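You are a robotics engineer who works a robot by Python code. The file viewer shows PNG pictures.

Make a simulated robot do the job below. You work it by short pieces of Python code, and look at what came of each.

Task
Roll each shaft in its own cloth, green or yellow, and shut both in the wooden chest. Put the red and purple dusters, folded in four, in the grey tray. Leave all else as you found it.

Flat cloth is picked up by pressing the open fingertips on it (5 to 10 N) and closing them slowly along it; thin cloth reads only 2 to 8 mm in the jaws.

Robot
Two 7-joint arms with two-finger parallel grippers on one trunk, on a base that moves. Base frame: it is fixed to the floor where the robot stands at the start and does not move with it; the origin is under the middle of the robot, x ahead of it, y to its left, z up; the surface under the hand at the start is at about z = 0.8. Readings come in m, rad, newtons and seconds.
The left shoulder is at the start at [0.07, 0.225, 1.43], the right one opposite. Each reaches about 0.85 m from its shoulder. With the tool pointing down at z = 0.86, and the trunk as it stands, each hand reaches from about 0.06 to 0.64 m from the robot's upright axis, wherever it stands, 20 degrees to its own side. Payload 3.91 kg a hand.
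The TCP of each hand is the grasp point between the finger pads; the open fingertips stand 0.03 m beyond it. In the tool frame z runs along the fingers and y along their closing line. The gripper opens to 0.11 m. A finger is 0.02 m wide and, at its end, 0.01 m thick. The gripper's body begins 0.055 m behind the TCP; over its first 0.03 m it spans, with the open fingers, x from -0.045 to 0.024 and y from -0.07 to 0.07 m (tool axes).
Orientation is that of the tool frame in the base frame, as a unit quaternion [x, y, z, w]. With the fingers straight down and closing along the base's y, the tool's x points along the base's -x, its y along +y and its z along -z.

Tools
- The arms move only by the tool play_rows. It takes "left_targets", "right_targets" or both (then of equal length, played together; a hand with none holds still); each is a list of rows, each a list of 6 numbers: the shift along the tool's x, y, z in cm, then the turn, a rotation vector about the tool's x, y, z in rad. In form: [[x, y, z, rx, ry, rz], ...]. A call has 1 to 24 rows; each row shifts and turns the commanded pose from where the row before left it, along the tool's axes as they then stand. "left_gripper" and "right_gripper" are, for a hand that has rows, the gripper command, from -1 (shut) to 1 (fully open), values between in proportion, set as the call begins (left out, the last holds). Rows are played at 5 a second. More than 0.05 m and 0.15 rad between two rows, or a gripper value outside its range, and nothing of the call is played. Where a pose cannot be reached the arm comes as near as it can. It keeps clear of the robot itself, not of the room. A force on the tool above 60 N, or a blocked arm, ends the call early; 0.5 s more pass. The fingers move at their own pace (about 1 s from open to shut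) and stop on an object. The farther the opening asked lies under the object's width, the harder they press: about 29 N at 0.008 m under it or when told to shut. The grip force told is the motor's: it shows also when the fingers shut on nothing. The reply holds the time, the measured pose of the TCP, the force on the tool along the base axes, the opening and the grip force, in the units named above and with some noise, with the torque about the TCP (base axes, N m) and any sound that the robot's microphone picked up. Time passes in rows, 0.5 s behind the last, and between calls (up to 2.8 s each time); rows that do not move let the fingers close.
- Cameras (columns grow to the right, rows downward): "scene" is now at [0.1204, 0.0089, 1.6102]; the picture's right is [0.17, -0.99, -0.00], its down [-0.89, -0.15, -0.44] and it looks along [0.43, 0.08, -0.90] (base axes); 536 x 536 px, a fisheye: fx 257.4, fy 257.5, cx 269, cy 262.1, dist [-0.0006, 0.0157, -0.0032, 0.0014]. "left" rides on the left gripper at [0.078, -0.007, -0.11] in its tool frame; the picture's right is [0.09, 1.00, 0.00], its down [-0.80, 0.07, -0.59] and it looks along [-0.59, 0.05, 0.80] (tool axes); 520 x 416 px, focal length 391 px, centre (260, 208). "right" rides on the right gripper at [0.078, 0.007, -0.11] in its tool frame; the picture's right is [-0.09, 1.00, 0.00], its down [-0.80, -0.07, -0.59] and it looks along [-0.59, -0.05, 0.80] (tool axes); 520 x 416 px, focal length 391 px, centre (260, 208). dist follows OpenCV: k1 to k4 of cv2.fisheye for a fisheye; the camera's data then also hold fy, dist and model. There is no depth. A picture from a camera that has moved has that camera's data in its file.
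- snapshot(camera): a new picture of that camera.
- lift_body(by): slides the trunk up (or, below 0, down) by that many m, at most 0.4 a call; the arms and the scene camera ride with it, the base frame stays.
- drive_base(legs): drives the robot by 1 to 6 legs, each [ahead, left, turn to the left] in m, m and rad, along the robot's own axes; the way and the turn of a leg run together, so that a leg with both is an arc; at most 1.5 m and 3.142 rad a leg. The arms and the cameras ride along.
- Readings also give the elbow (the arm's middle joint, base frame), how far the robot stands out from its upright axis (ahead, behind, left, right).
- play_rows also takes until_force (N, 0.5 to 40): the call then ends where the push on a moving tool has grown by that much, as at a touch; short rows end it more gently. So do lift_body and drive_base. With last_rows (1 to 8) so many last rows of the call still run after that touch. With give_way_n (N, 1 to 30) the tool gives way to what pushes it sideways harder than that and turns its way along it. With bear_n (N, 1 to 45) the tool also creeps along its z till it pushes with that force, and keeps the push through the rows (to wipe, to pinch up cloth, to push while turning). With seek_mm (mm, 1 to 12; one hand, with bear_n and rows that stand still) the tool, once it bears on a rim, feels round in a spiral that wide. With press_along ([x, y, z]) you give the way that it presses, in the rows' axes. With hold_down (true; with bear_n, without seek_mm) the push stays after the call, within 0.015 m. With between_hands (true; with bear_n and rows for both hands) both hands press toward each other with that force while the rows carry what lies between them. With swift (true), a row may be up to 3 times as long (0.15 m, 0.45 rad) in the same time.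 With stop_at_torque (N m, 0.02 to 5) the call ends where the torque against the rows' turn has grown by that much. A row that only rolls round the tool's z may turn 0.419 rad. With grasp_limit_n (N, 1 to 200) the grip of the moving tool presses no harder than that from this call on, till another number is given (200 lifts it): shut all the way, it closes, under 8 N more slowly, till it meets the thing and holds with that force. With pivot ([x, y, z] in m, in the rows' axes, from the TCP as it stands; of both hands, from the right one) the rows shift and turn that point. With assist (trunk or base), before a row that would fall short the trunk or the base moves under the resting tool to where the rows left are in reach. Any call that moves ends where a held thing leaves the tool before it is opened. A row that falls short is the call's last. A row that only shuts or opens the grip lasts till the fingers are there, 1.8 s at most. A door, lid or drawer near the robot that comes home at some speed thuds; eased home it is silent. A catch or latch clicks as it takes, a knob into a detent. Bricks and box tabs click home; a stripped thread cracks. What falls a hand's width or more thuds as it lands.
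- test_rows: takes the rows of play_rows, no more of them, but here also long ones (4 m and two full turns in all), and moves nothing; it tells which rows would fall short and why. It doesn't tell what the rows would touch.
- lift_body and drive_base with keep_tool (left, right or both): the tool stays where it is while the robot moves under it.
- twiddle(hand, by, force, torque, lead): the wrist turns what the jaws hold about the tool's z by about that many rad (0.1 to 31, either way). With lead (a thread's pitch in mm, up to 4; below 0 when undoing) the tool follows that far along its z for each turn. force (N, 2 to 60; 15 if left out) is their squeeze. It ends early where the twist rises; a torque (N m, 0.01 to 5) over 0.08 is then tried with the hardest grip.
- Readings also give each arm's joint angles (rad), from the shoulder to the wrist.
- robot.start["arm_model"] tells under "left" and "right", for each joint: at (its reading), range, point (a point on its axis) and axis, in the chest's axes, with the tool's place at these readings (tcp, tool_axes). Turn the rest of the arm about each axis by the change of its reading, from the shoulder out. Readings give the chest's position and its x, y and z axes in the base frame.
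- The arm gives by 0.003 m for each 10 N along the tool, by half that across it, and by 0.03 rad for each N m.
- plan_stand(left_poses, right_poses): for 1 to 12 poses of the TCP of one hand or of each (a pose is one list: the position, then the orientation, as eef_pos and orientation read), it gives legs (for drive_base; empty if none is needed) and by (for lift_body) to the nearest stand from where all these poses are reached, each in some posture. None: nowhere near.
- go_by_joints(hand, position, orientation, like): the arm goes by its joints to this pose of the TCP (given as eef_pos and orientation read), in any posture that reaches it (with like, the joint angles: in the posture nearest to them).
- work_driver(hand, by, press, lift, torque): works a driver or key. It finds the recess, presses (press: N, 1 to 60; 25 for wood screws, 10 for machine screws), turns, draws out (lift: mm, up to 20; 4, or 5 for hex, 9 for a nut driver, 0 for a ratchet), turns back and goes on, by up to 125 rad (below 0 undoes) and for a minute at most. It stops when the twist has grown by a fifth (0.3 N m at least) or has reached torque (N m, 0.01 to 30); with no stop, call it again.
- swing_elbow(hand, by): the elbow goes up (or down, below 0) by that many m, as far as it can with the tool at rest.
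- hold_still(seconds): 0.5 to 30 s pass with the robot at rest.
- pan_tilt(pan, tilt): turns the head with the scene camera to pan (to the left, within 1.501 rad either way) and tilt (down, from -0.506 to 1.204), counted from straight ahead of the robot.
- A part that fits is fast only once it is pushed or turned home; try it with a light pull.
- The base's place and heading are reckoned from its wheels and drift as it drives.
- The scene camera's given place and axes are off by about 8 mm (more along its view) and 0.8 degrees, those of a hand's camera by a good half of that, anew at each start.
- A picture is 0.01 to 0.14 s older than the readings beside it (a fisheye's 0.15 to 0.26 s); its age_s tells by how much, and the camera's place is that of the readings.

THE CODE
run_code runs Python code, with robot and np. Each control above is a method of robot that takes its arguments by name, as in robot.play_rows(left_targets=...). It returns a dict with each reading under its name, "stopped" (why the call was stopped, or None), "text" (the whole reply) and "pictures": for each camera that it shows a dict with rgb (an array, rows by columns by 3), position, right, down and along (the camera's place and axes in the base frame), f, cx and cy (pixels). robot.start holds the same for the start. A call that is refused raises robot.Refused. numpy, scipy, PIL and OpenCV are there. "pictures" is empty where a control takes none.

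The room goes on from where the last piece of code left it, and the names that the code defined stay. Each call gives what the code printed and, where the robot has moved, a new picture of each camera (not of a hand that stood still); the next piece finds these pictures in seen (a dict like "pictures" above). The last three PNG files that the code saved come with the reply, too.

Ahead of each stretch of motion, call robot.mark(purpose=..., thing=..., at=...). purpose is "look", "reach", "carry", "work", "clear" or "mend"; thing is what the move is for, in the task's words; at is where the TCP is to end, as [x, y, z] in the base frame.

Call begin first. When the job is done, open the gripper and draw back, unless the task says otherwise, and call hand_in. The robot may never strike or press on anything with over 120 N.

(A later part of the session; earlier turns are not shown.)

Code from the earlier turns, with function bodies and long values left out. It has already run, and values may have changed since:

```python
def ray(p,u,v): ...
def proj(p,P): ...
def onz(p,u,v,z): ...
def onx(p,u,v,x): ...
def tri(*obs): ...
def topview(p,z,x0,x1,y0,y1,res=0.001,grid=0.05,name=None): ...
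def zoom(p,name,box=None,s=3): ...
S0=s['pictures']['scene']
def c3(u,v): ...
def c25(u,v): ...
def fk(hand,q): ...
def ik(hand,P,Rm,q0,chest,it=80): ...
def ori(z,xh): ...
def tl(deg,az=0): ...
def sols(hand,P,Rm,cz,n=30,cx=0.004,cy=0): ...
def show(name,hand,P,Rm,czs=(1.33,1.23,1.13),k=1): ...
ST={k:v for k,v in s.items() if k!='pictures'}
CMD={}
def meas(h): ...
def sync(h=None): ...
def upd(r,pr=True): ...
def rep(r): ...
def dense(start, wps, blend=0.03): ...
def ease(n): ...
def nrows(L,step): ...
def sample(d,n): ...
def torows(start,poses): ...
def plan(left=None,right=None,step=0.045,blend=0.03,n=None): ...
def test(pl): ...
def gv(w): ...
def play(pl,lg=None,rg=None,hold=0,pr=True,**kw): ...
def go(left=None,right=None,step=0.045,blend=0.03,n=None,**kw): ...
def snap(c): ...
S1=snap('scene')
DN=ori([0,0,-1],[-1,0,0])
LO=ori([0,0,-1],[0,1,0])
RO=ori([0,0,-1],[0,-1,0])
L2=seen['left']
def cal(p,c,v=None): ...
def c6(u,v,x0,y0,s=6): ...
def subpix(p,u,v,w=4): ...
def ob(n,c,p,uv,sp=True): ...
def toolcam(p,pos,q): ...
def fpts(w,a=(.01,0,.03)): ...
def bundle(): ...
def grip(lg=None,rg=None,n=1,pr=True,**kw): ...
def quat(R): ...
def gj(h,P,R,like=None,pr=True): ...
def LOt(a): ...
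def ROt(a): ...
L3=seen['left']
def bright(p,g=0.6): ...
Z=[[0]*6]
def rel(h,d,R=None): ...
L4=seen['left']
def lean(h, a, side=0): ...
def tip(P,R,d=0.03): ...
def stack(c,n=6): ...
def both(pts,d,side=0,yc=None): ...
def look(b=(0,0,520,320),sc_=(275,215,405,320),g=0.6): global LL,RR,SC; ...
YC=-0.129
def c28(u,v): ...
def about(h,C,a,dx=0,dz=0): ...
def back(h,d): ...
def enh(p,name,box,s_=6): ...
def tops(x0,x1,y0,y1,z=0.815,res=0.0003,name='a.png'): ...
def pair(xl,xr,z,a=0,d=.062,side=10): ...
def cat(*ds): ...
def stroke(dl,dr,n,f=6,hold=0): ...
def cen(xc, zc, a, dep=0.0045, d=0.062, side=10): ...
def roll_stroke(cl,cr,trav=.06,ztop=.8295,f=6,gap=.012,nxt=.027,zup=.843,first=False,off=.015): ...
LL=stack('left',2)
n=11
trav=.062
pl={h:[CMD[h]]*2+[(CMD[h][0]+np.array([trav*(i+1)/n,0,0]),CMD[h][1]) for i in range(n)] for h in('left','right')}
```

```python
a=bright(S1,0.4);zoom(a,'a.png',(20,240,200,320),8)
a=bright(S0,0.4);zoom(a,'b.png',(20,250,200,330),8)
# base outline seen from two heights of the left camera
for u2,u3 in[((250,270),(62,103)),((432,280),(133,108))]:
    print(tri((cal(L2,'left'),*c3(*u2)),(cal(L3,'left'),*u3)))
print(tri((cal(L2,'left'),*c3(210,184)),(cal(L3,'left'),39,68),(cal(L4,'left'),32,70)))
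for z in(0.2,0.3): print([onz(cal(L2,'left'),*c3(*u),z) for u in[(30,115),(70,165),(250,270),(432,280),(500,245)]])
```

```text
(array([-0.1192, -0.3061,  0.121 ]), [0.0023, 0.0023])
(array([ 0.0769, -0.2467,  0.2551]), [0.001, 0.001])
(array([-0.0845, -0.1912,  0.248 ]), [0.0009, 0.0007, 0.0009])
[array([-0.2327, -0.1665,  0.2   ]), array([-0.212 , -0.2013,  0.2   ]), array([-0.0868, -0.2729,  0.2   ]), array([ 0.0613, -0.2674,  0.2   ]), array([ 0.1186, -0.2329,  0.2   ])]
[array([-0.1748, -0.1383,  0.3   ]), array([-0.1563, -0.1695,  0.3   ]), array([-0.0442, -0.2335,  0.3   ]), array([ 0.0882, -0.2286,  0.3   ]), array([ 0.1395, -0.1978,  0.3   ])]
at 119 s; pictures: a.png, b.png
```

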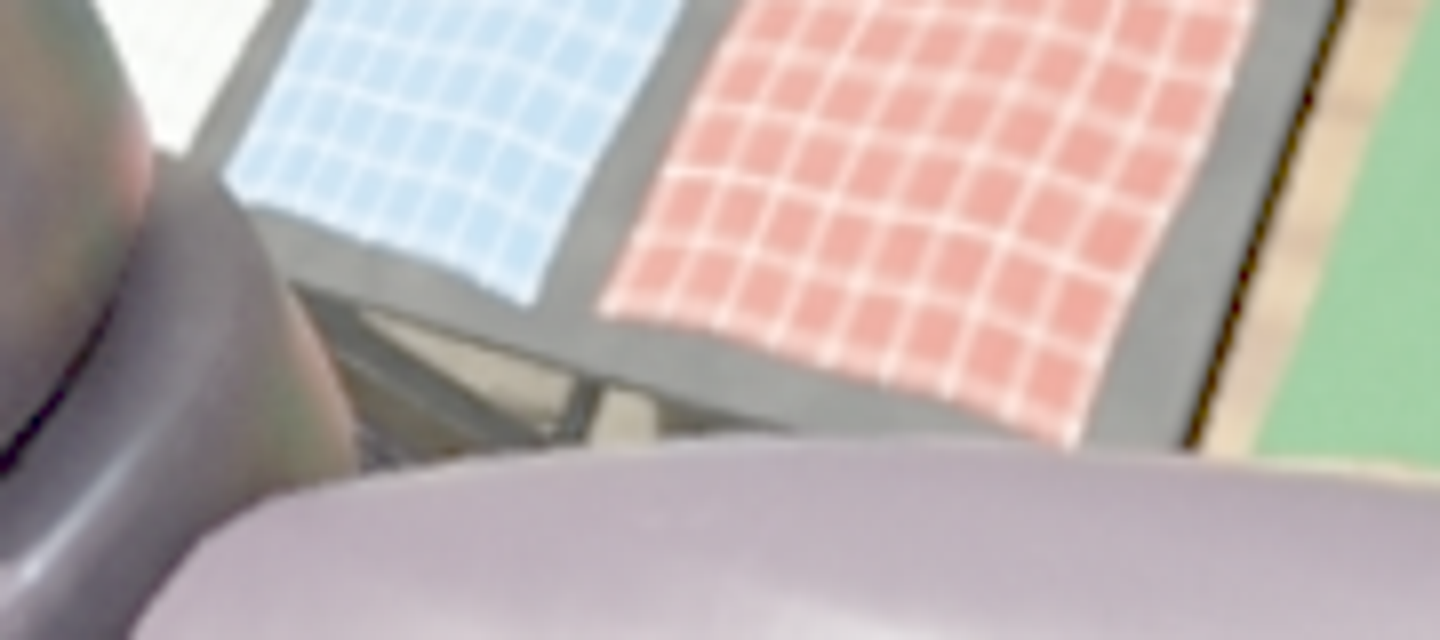

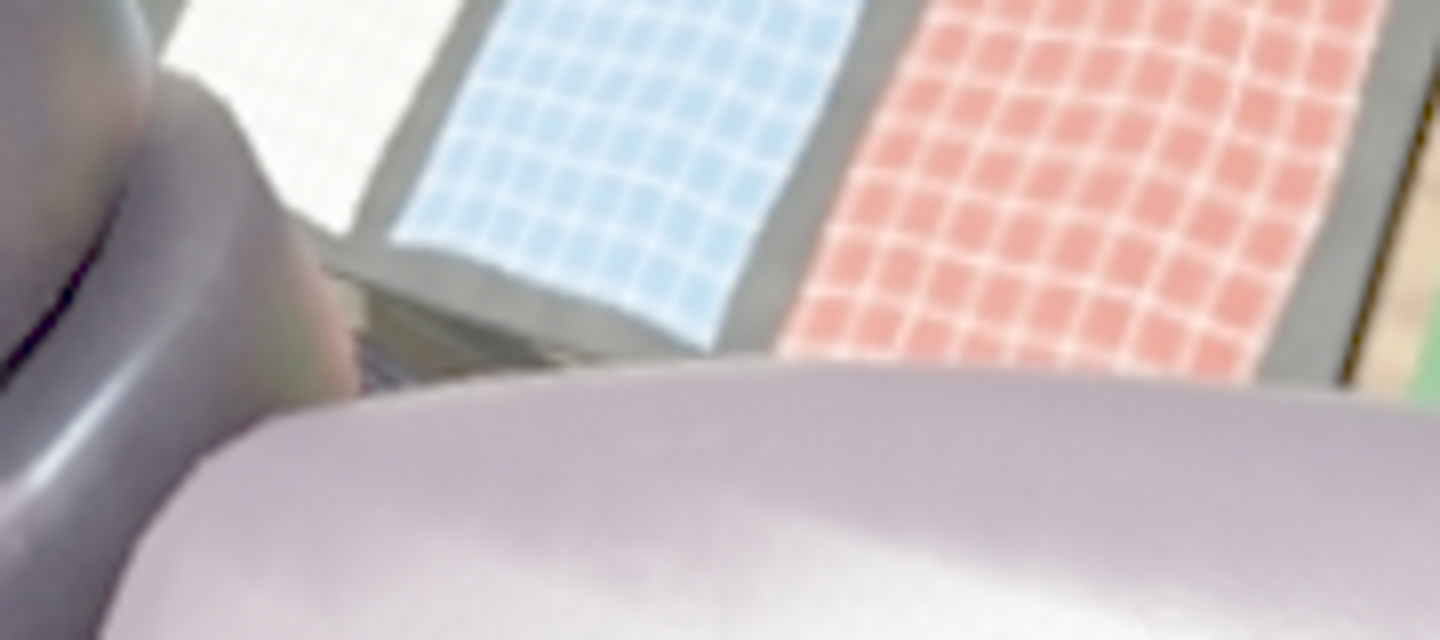

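```python
pl=plan(right=[([0.3385,-0.409,0.905],DN)],left=[([0.32,0.235,0.94],LO)])
r=test(pl)
r=test({'right':plan(right=[([0.3385,-0.409,0.905],DN),([0.3385,-0.409,0.853],DN),([0.3385,-0.409,0.91],DN),([0.39,-0.2,0.91],RO),([0.39,0.075,0.88],RO),([0.39,0.075,0.835],RO)])['right']})
```

```text
test: every row is in reach
test: right hand would fall short: row 16, 17, 18 (row 16: the arm would meet the other arm; short by 0.057 m and 0.0 rad; the last pose is in reach with the trunk moved by -0.05 m; with assist the robot looks for a place from which the rows are in reach)
at 119 s; pictures: scene
```

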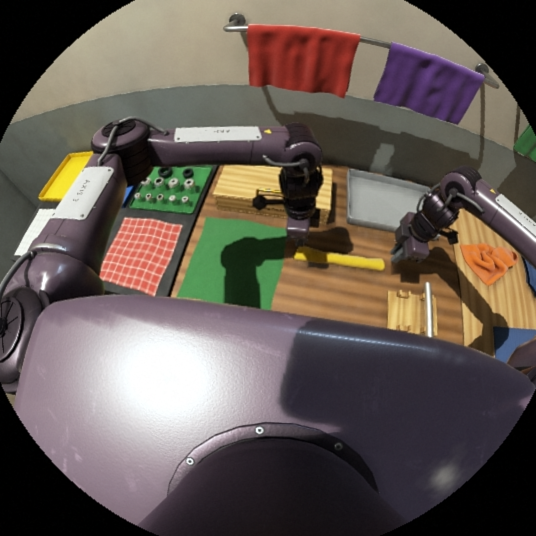

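```python
robot.mark(purpose='reach',thing='steel shaft',at=[0.3385,-0.409,0.853])
r=play(pl,rg=0.055,lg=0.036)
RR=stack('right',2);zoom(RR,'a.png',(0,0,520,320),2.8)
for uv in [(0,0)]: pass
topview(RR,0.833,0.24,0.46,-0.48,-0.32,res=0.00025,grid=0.01,name='b.png')
```

```text
t 122.2 stopped None chest [0.0036, -0.0006, 1.2806]
  left [0.3206 0.2359 0.9396] z [-0.003 -0.003 -1.   ] x [-0.  1. -0.] F [0.5, -1.8, -1.7] w 0.0357 g 0.1 err mm [ 0.6  0.9 -0.4] q [ 1.62  1.15 -1.95  2.31 -1.31 -0.2   1.13]
  right [ 0.3384 -0.4078  0.9047] z [-0.002 -0.006 -1.   ] x [-1.  0.  0.] F [1.7, 0.7, -0.6] w 0.0545 g 0.0 err mm [-0.1  1.2 -0.3] q [ 1.31  1.54 -1.7   2.   -1.22 -0.17  2.  ]
  >> left joints allow a turn about the tool's z of: [4.189, -1.92] | right joints allow a turn about the tool's z of: [0.873, -4.887]
at 122 s; pictures: scene, right, left, a.png, b.png
```

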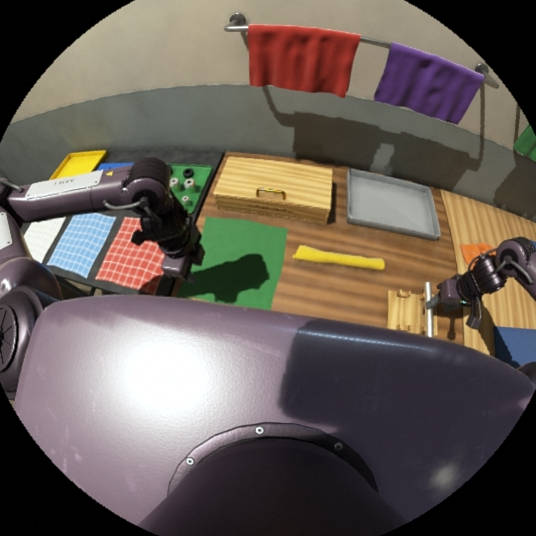

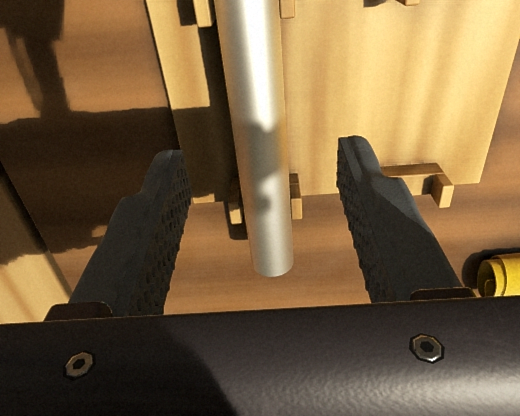

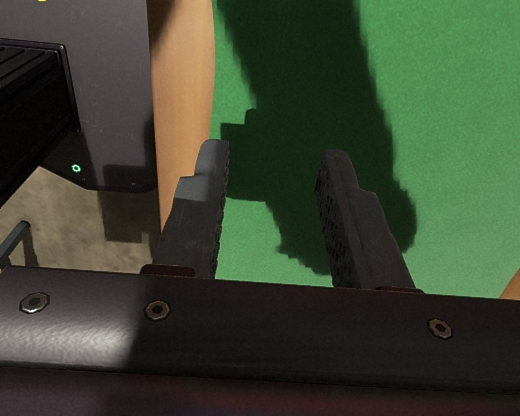

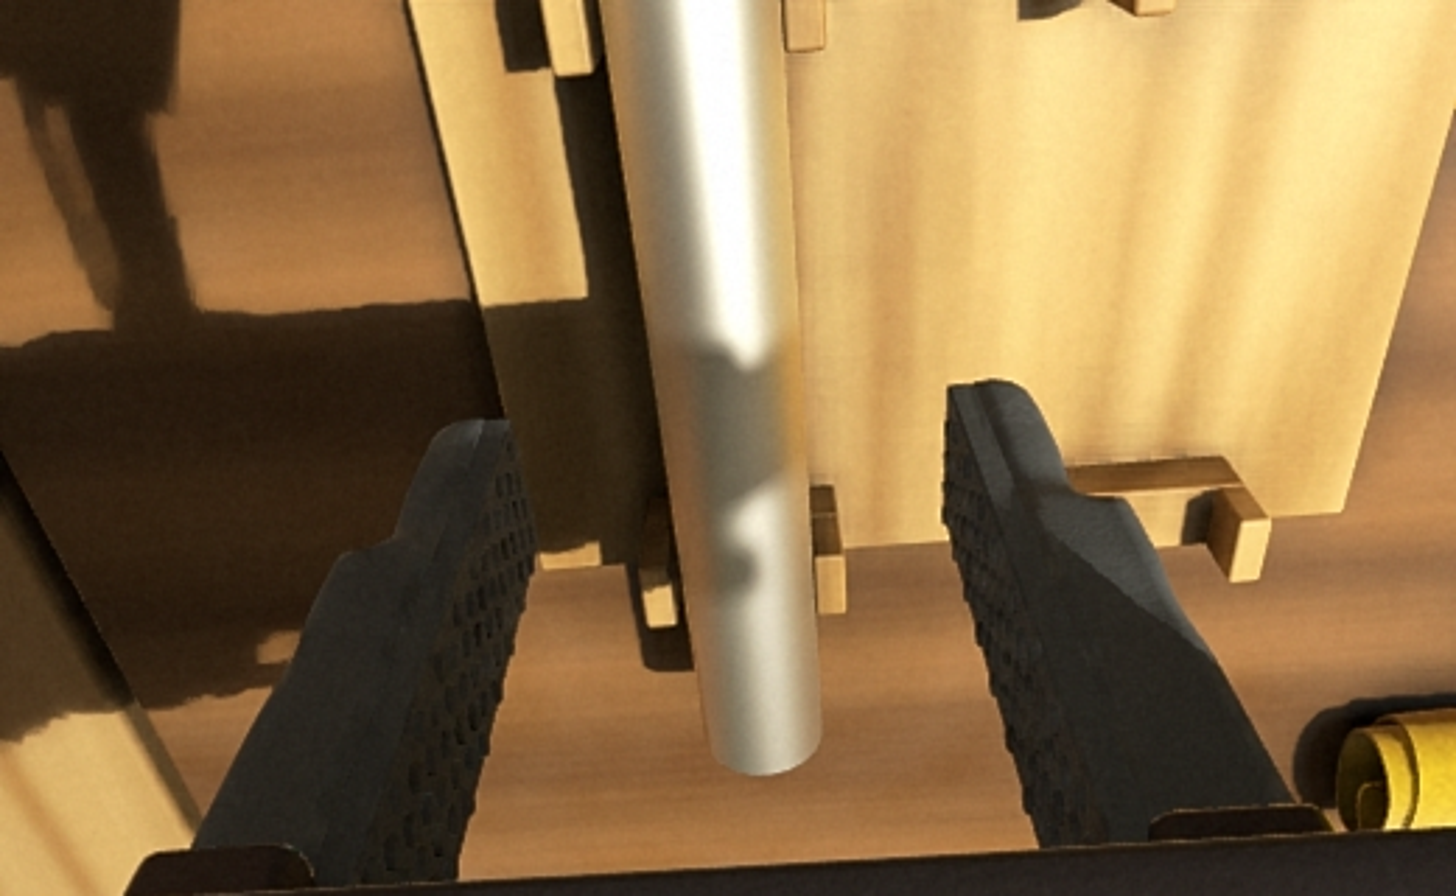

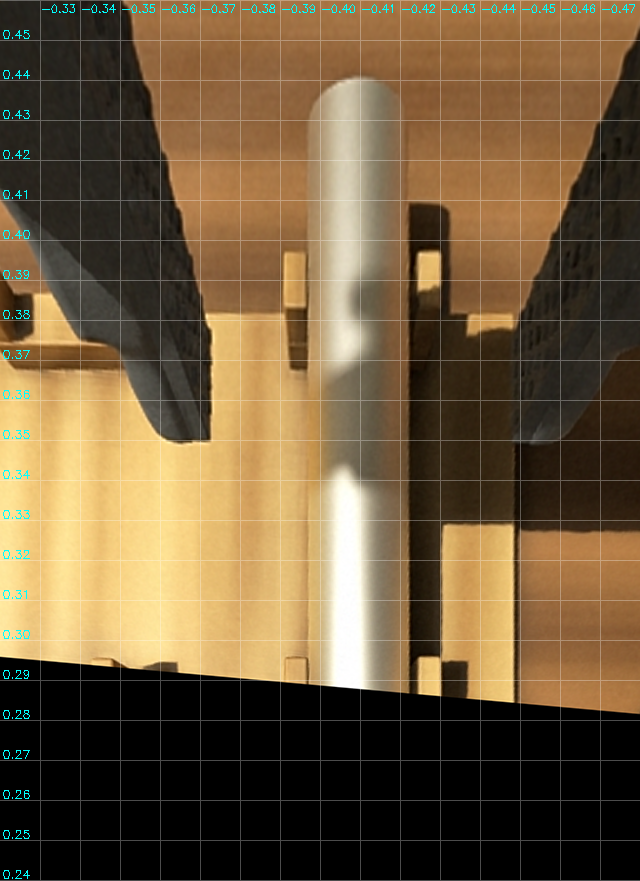

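```python
sync()
r=go(right=[([0.339,-0.4095,0.8535],DN)],step=0.025,pr=False)
r=grip(rg=0,grasp_limit_n=200)
if ST['right_grip_width']>0.02:
    robot.mark(purpose='carry',thing='steel shaft',at=[0.39,0.175,0.836])
    pl=plan(right=[([0.339,-0.4095,0.90],DN),([0.38,-0.17,0.92],RO)],blend=0.025)
    r=test(pl)
    if 'every row' in r['text']:
        r=play(pl)
        r=upd(robot.drive_base(legs=[[0,0.10,0]]));sync();print(r['robot x, y, heading'])
```

```text
t 124.5 stopped None chest [0.0038, -0.0009, 1.2806]
  left [0.3206 0.2357 0.9397] z [-0.004 -0.001 -1.   ] x [-0.  1. -0.] F [0.6, -1.9, -1.7] w 0.0357 g 0.2 err mm [ 0.  -0.2  0.1] q [ 1.62  1.15 -1.95  2.31 -1.31 -0.2   1.13]
  right [ 0.3395 -0.4099  0.8539] z [-0.002  0.006 -1.   ] x [-1.   -0.01  0.  ] F [0.7, -2.5, -1.4] w 0.0245 g 29.2 err mm [ 0.5 -0.4  0.4] q [ 1.21  1.48 -1.76  1.9  -1.05 -0.19  1.93]
  >> right joints allow a turn about the tool's z of: [1.047, -4.887]
test: every row is in reach
t 128.9 stopped None chest [0.0051, 0.0001, 1.2829]
  left [0.3208 0.2365 0.9394] z [-0.003 -0.003 -1.   ] x [-0.  1. -0.] F [0.1, -1.6, -0.8] w 0.0357 g 0.0 err mm [ 0.2  0.6 -0.2] q [ 1.62  1.15 -1.95  2.31 -1.3  -0.21  1.13]
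  right [ 0.3802 -0.1707  0.9208] z [ 0.     0.008 -1.   ] x [ 0.   -1.   -0.01] F [1.9, 0.3, -6.6] w 0.0245 g 29.2 err mm [ 0.2 -0.7  0.8] q [ 1.54  0.82 -1.88  2.06 -1.27 -0.18  1.21]
  >> right joints allow a turn about the tool's z of: [1.745, -4.363]
t 130.7 stopped None chest [0.0054, 0.1032, 1.2829]
  left [0.3211 0.3394 0.9391] z [-0.003 -0.003 -1.   ] x [-0.  1. -0.] F [-1.3, -1.1, 0.4] w 0.0357 g 0.1 err mm [  0.5 103.5  -0.5] q [ 1.62  1.15 -1.95  2.31 -1.3  -0.21  1.13]
  right [ 0.3809 -0.0674  0.9215] z [-0.     0.003 -1.   ] x [ 0. -1. -0.] F [-0.2, 0.0, -5.8] w 0.0245 g 28.9 err mm [  0.9 102.6   1.5] q [ 1.54  0.82 -1.88  2.06 -1.28 -0.18  1.22]
[0.001, 0.1023, -0.002]
at 131 s; pictures: scene, right, left
```

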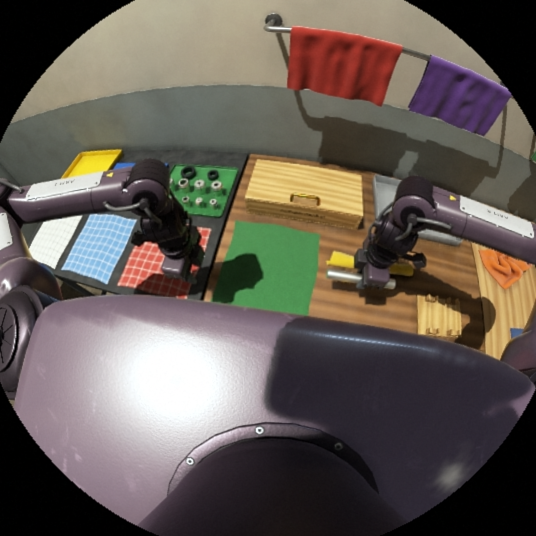

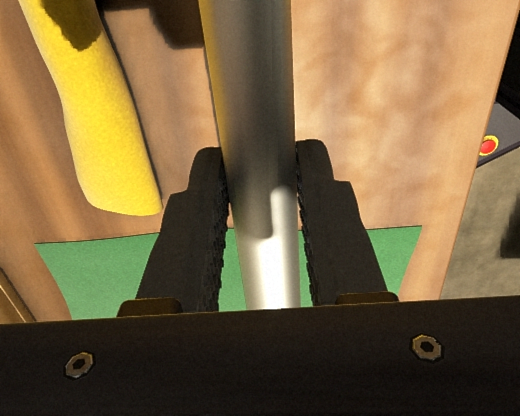

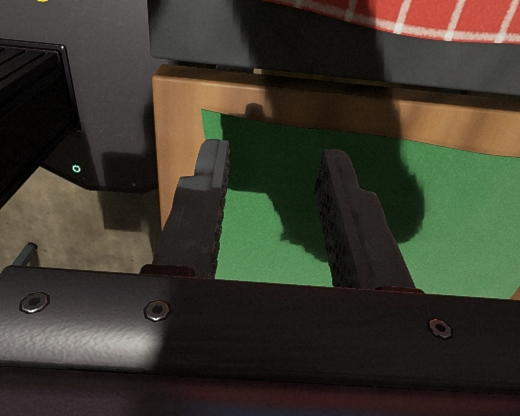

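```python
l=cal(seen['left'],'left');r_=cal(seen['right'],'right')
print('nl',onz(l,201.5,109,.8015),onz(l,206,139,.8015),onz(l,519,157,.8015),'edge',onz(l,152,75,.8),onz(l,160,225,.8))
print('nr',onz(r_,422,226,.8015),onz(r_,412,260,.8015),onz(r_,398,300,.8015),'fr',onz(r_,34,243,.8015))
GC=0.174
pl=plan(right=[([0.39,GC,0.875],RO),([0.39,GC,0.843],RO)],blend=0.025)
r=test(pl)
```

```text
nl [0.2785 0.3156 0.8015] [0.2818 0.2941 0.8015] [0.5033 0.3021 0.8015] edge [0.2471 0.3343 0.8   ] [0.2456 0.2125 0.8   ]
nr [0.2733 0.0439 0.8015] [0.2756 0.0775 0.8015] [0.2805 0.1236 0.8015] fr [0.5572 0.0351 0.8015]
test: every row is in reach
at 131 s; pictures: scene
```

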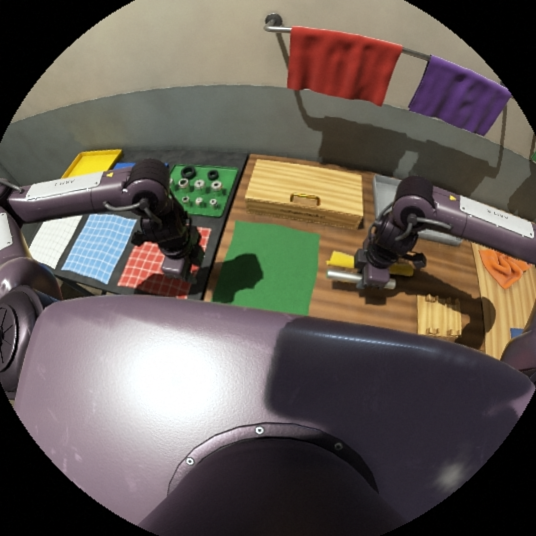

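```python
YC=0.177
r=go(right=[([0.388,YC,0.875],RO),([0.388,YC,0.840],RO)],blend=0.025,pr=False)
r=go(right=[([0.388,YC,0.831],RO)],n=4,until_force=6)
robot.mark(purpose='clear',thing='steel shaft',at=[0.388,YC,0.872])
r=grip(rg=0.036,n=3,pr=False)
robot.mark(purpose='reach',thing='green cloth',at=[0.30,YC-.11,0.832])
r=go(right=[([0.388,YC,0.874],RO),([0.315,YC-.095,0.868],RO),([0.2995,YC-.11,0.843],RO)],left=[([0.3065,YC+.112,0.875],LO),([0.3065,YC+.112,0.843],LO)],step=0.035,blend=0.015)
look(sc_=None)
```

```text
t 134.5 stopped stopped in row 4 (right hand): the force on the tool changed by as much as was asked; the commanded pose now lies on the row's line, as far along as the tool got chest [0.0057, 0.1041, 1.283]
  left [0.3211 0.3391 0.9391] z [-0.003 -0.003 -1.   ] x [-0.  1. -0.] F [-0.9, -0.1, -0.3] w 0.0357 g 0.1 err mm [ 0.  -0.3  0. ] q [ 1.62  1.14 -1.95  2.31 -1.3  -0.21  1.13]
  right [0.3882 0.1765 0.8345] z [ 0. -0. -1.] x [ 0. -1.  0.] F [1.2, -0.1, -7.6] w 0.0245 g 28.9 err mm [ 0.2 -0.5  3.5] q [ 1.35 -0.05 -1.94  1.38 -1.18 -0.15  1.45]
  >> right joints allow a turn about the tool's z of: [1.745, -2.793] | stopped in row 4 (right hand): the force on the tool changed by as much as was asked; the commanded pose now lies on the row's line, as far along as the tool got
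t 138.9 stopped None chest [0.0049, 0.1028, 1.2834]
  left [0.3066 0.2865 0.8437] z [ 0.001 -0.001 -1.   ] x [ 0.  1. -0.] F [-1.0, -0.1, 0.0] w 0.0357 g 0.0 err mm [ 0.1 -2.5  0.7] q [ 1.37  0.87 -2.05  2.13 -1.08 -0.44  1.18]
  right [0.2982 0.067  0.8431] z [-0.003  0.    -1.   ] x [-0.01 -1.    0.  ] F [0.8, -0.9, 0.2] w 0.0365 g 0.1 err mm [-1.3  0.   0.1] q [ 1.36  0.3  -2.    1.94 -1.18 -0.37  1.62]
  >> left joints allow a turn about the tool's z of: [4.363, -1.92] | right joints allow a turn about the tool's z of: [1.396, -4.887]
at 139 s; pictures: scene, right, left, a.png, b.png
```

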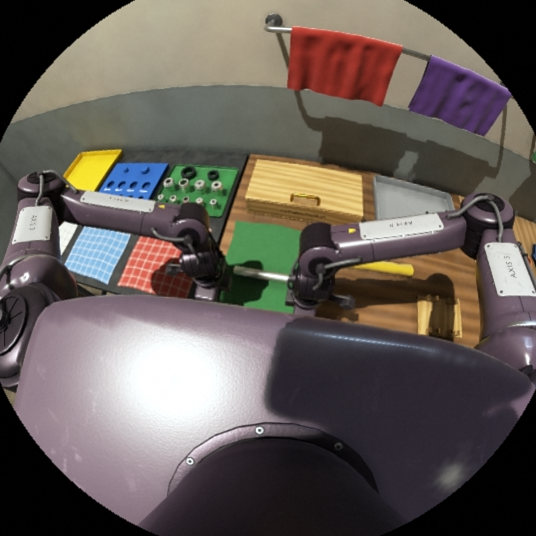

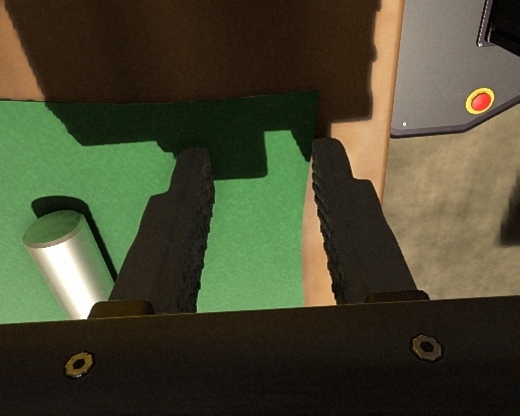

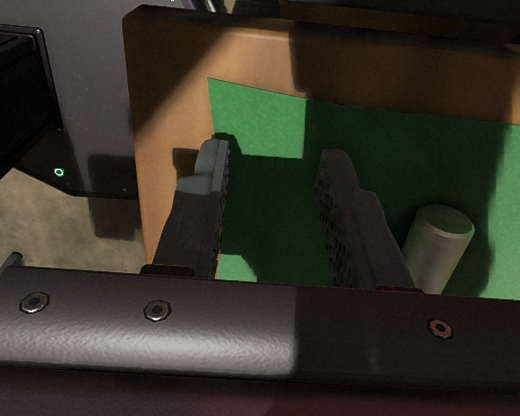

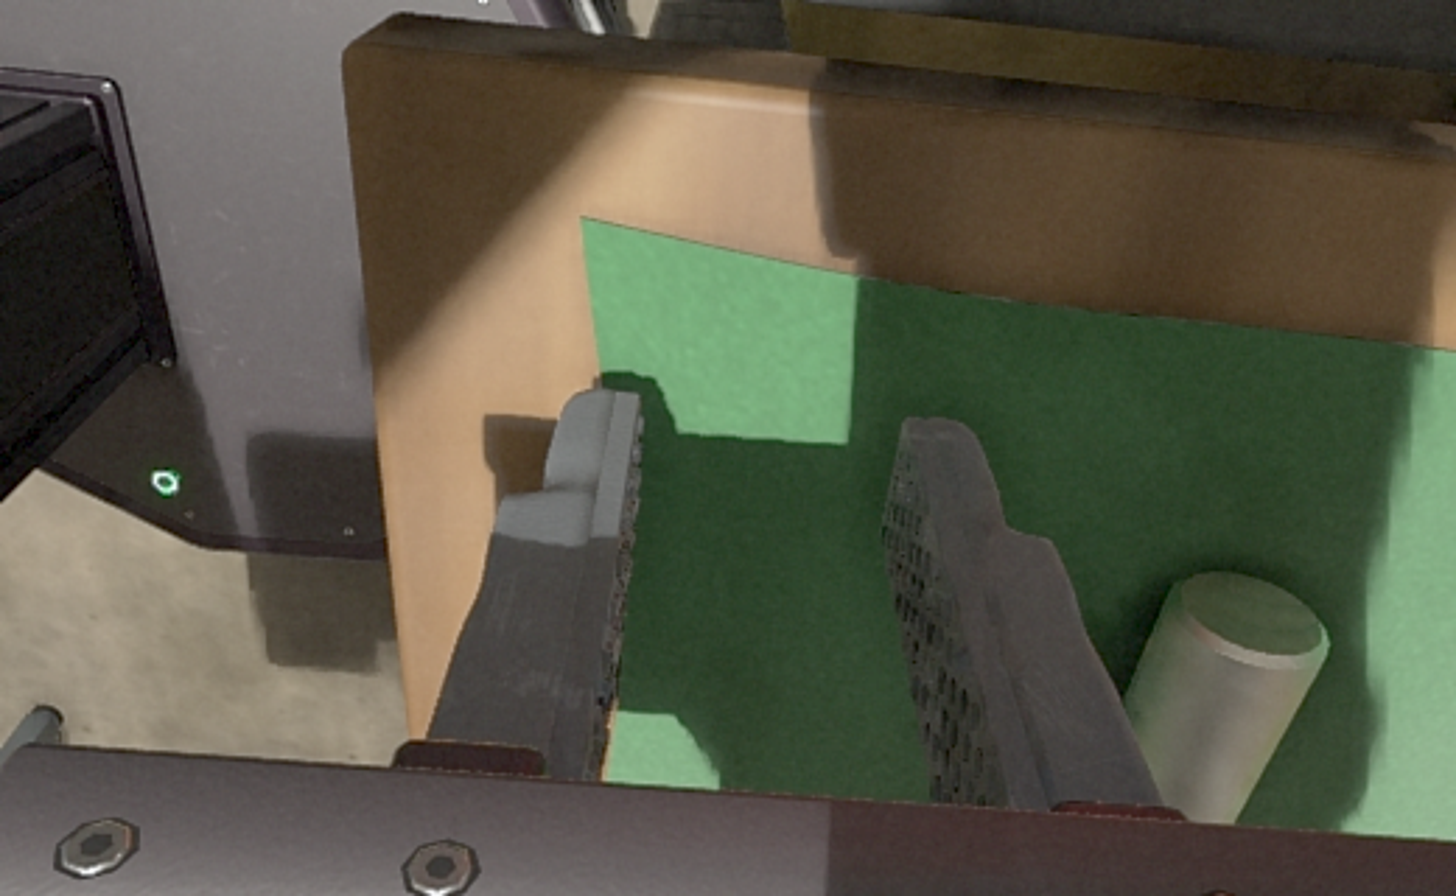

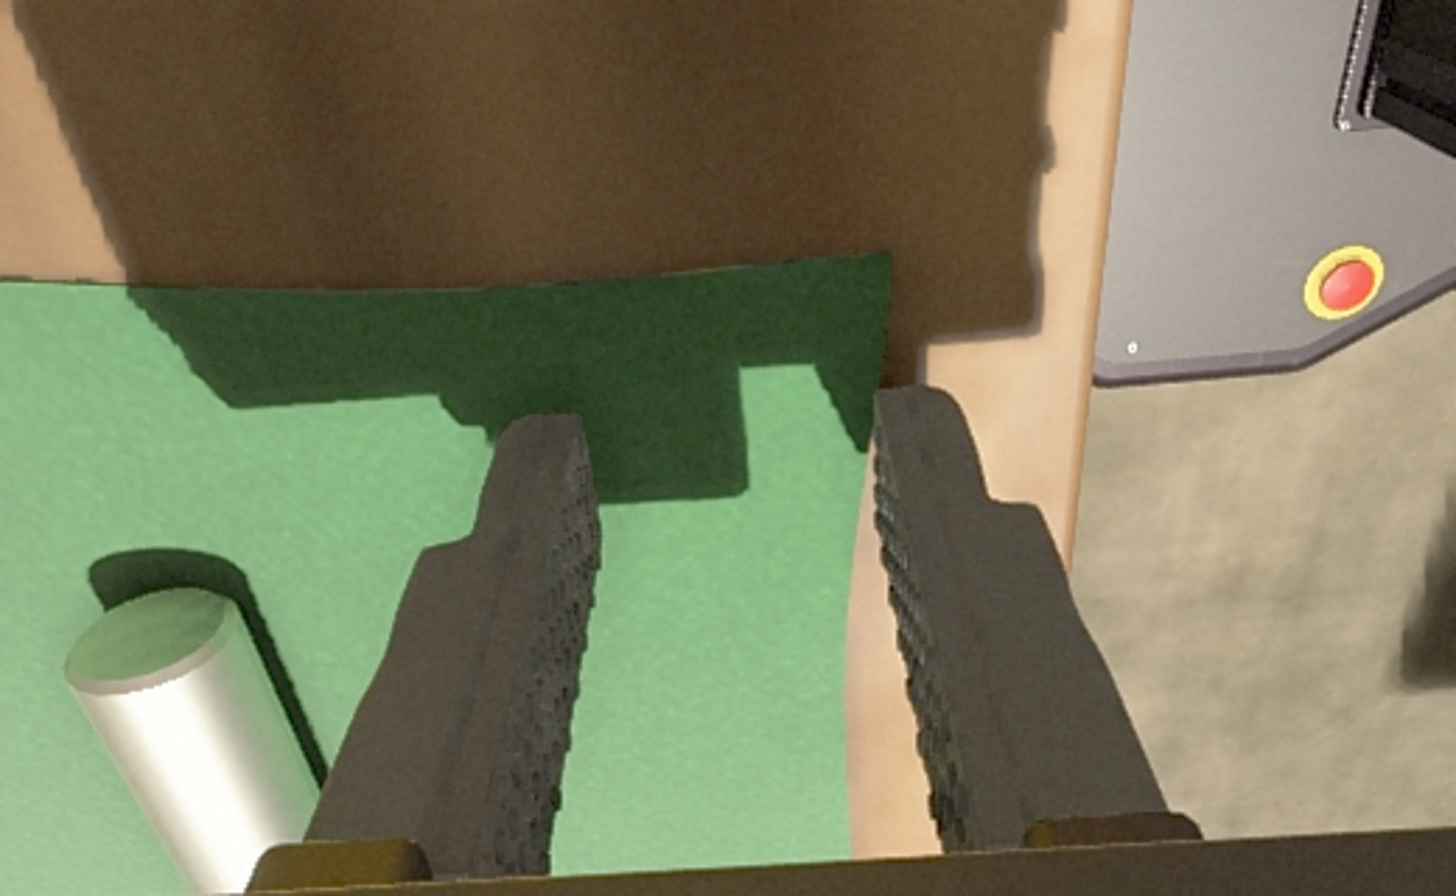

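```python
print(onz(LL,*c28(1253,615),.814),onz(RR,*c28(147,636),.814),onz(RR,*c28(872,430),.8015),onz(LL,*c28(598,370),.8015))
sync()
def pinch(hands,f=8,n0=3,n1=8):
    a={h+'_targets':Z*n0 for h in hands}
    r=upd(robot.play_rows(bear_n=f,**a),False);sync()
    a={h+'_targets':Z*n1 for h in hands};a.update({h+'_gripper':-1 for h in hands})
    r=upd(robot.play_rows(bear_n=f,grasp_limit_n=25,**a));sync();return r
robot.mark(purpose='work',thing='green cloth',at=[0.30,YC-.11,0.832])
r=go(right=[([0.3005,YC-.11,0.8335],RO)],left=[([0.3068,YC+.111,0.8335],LO)],n=2,pr=False)
r=pinch(['left','right'])
look(sc_=None)
```

```text
[0.3874 0.2667 0.814 ] [0.3876 0.0866 0.814 ] [0.2782 0.0691 0.8015] [0.2809 0.2932 0.8015]
t 144.0 stopped None chest [0.004, 0.1024, 1.2835]
  left [0.3075 0.2864 0.8318] z [-0.    -0.003 -1.   ] x [ 0.  1. -0.] F [-0.1, -5.0, 7.8] w 0.0023 g 29.2 err mm [ 1.3 -1.4  0.1] q [ 1.34  0.86 -2.05  2.09 -1.04 -0.44  1.14]
  right [0.3028 0.0681 0.8321] z [ 0.008  0.003 -1.   ] x [ 0. -1. -0.] F [0.9, 2.1, 9.6] w 0.0025 g 29.1 err mm [2.2 1.6 0.5] q [ 1.34  0.3  -2.01  1.91 -1.15 -0.39  1.58]
  >> left joints allow a turn about the tool's z of: [4.189, -1.92] | right joints allow a turn about the tool's z of: [1.571, -4.887]
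at 144 s; pictures: scene, right, left, a.png, b.png
```

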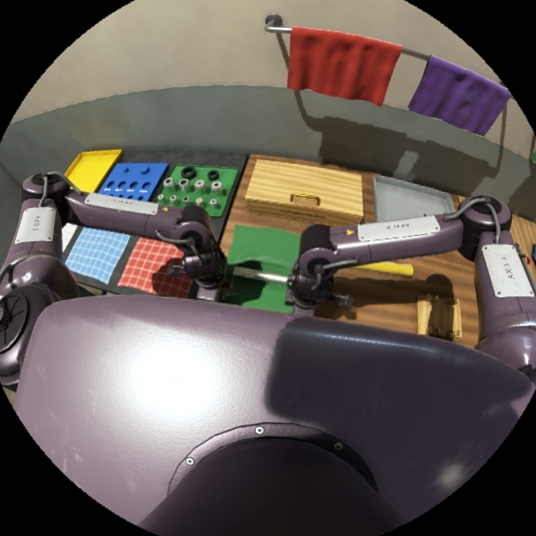

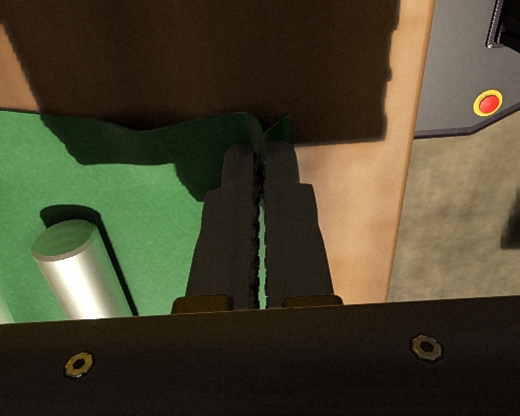

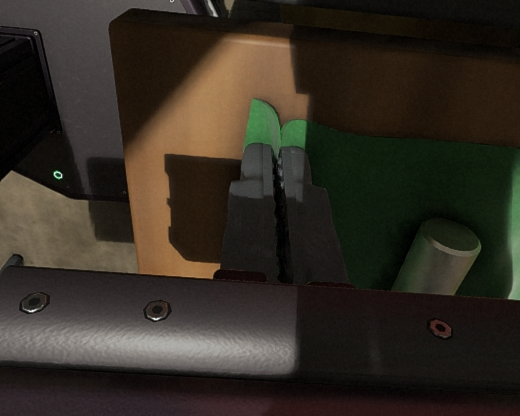

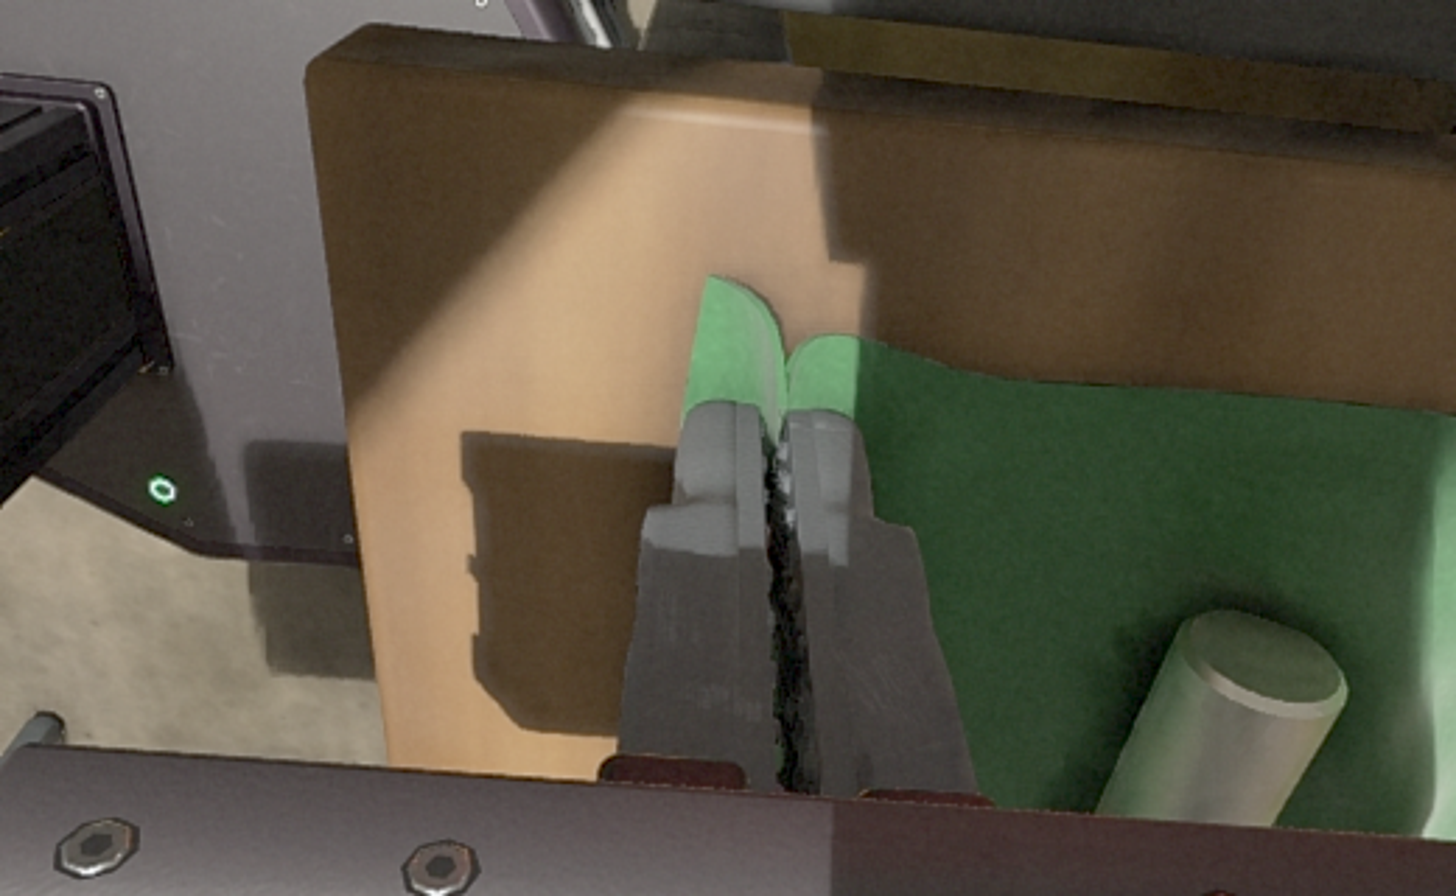

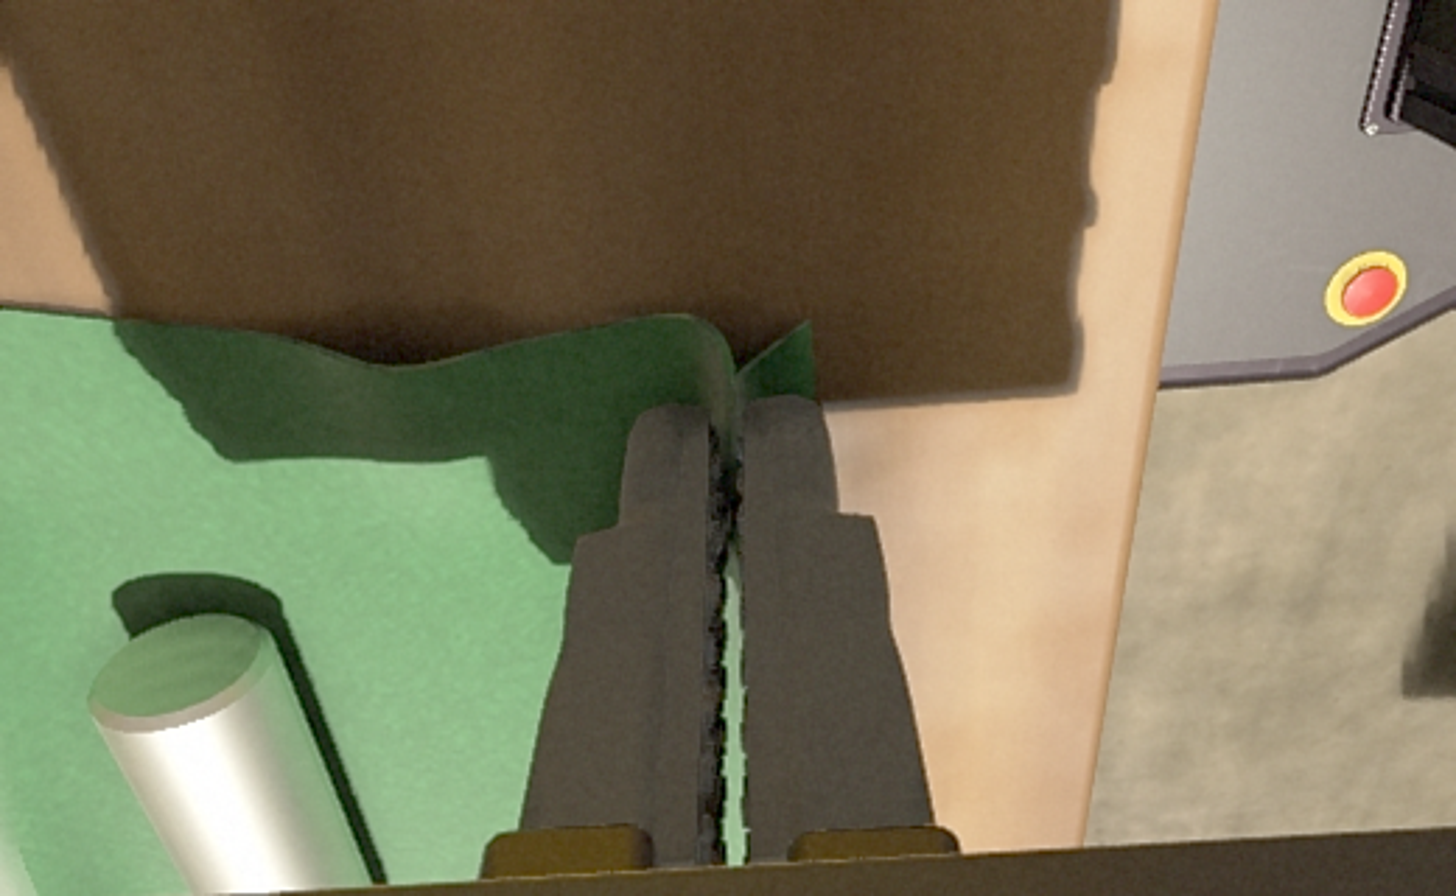

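```python
print(onz(LL,*c28(1262,657),.814),onz(RR,*c28(178,666),.814))
arc=[(0.318,0.828,0),(0.345,0.851,5),(0.38,0.857,12),(0.408,0.842,20),(0.419,0.824,25),(0.418,0.813,25)]
b=both([(x,z+.0025,a) for x,z,a in arc],.1095)
b['right']=[(p+np.array([0.002*min(i,3)/3,0,0]),R) for i,(p,R) in enumerate(b['right'])]
pl=plan(**b,step=0.02,blend=0.008);print(len(pl['left']))
r=test(pl)
if 'every row' in r['text']:
    robot.mark(purpose='work',thing='green cloth',at=list(map(float,pl['right'][-1][0])))
    r=play(pl,grasp_limit_n=200);sync()
    robot.mark(purpose='clear',thing='green cloth',at=[0.44,YC-.11,0.88])
    r=go(**both([(0.426,0.813,25)],.1095),n=2,lg=0.022,rg=0.022,pr=False)
    robot.mark(purpose='reach',thing='steel shaft in the green cloth',at=[0.39,YC-.07,0.875])
    r=go(**cat(both([(0.448,0.818,22),(0.445,0.845,10)],.1095),both([(0.39,0.848,0)],.066,10)),step=0.03,blend=0.012,lg=0.038,rg=0.038)
    look(sc_=None);tops(0.34,0.48,0.03,0.33,name='c.png')
```

```text
[0.3845 0.2674 0.814 ] [0.3826 0.0866 0.814 ]
13
test: every row is in reach
t 147.0 stopped None chest [0.0067, 0.1026, 1.2845]
  left [0.431  0.2875 0.8406] z [-0.422 -0.005 -0.906] x [-0.01  1.   -0.  ] F [0.8, -4.1, 3.5] w 0.0022 g 28.6 err mm [ 0.3  1.  -2.1] q [ 1.47  0.44 -2.11  1.3  -1.26  0.39  0.85]
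  right [0.4314 0.0669 0.8386] z [-0.424  0.004 -0.906] x [-0. -1. -0.] F [2.8, 3.0, -1.3] w 0.0024 g 29.5 err mm [-1.3 -0.6 -4.1] q [ 1.43  0.04 -2.11  1.09 -1.23  0.5   1.05]
  >> left joints allow a turn about the tool's z of: [4.014, -2.269] | right joints allow a turn about the tool's z of: [2.094, -4.363]
t 150.2 stopped None chest [0.0052, 0.1028, 1.2825]
  left [0.3879 0.2494 0.8771] z [-0.004 -0.169 -0.986] x [ 0.01  0.99 -0.17] F [2.4, -1.3, -2.1] w 0.0382 g 0.1 err mm [-2.1  1.2 -0.4] q [ 1.54  0.81 -2.05  1.98 -0.96 -0.14  1.09]
  right [0.3896 0.105  0.8766] z [-0.004  0.165 -0.986] x [-0.   -0.99 -0.16] F [0.1, -1.1, -0.5] w 0.0384 g 0.0 err mm [-0.4 -0.8 -0.9] q [ 1.52  0.31 -2.    1.78 -0.98 -0.12  1.43]
  >> left joints allow a turn about the tool's z of: [4.189, -1.92] | right joints allow a turn about the tool's z of: [1.745, -4.712]
at 150 s; pictures: scene, right, left, a.png, b.png, c.png
```

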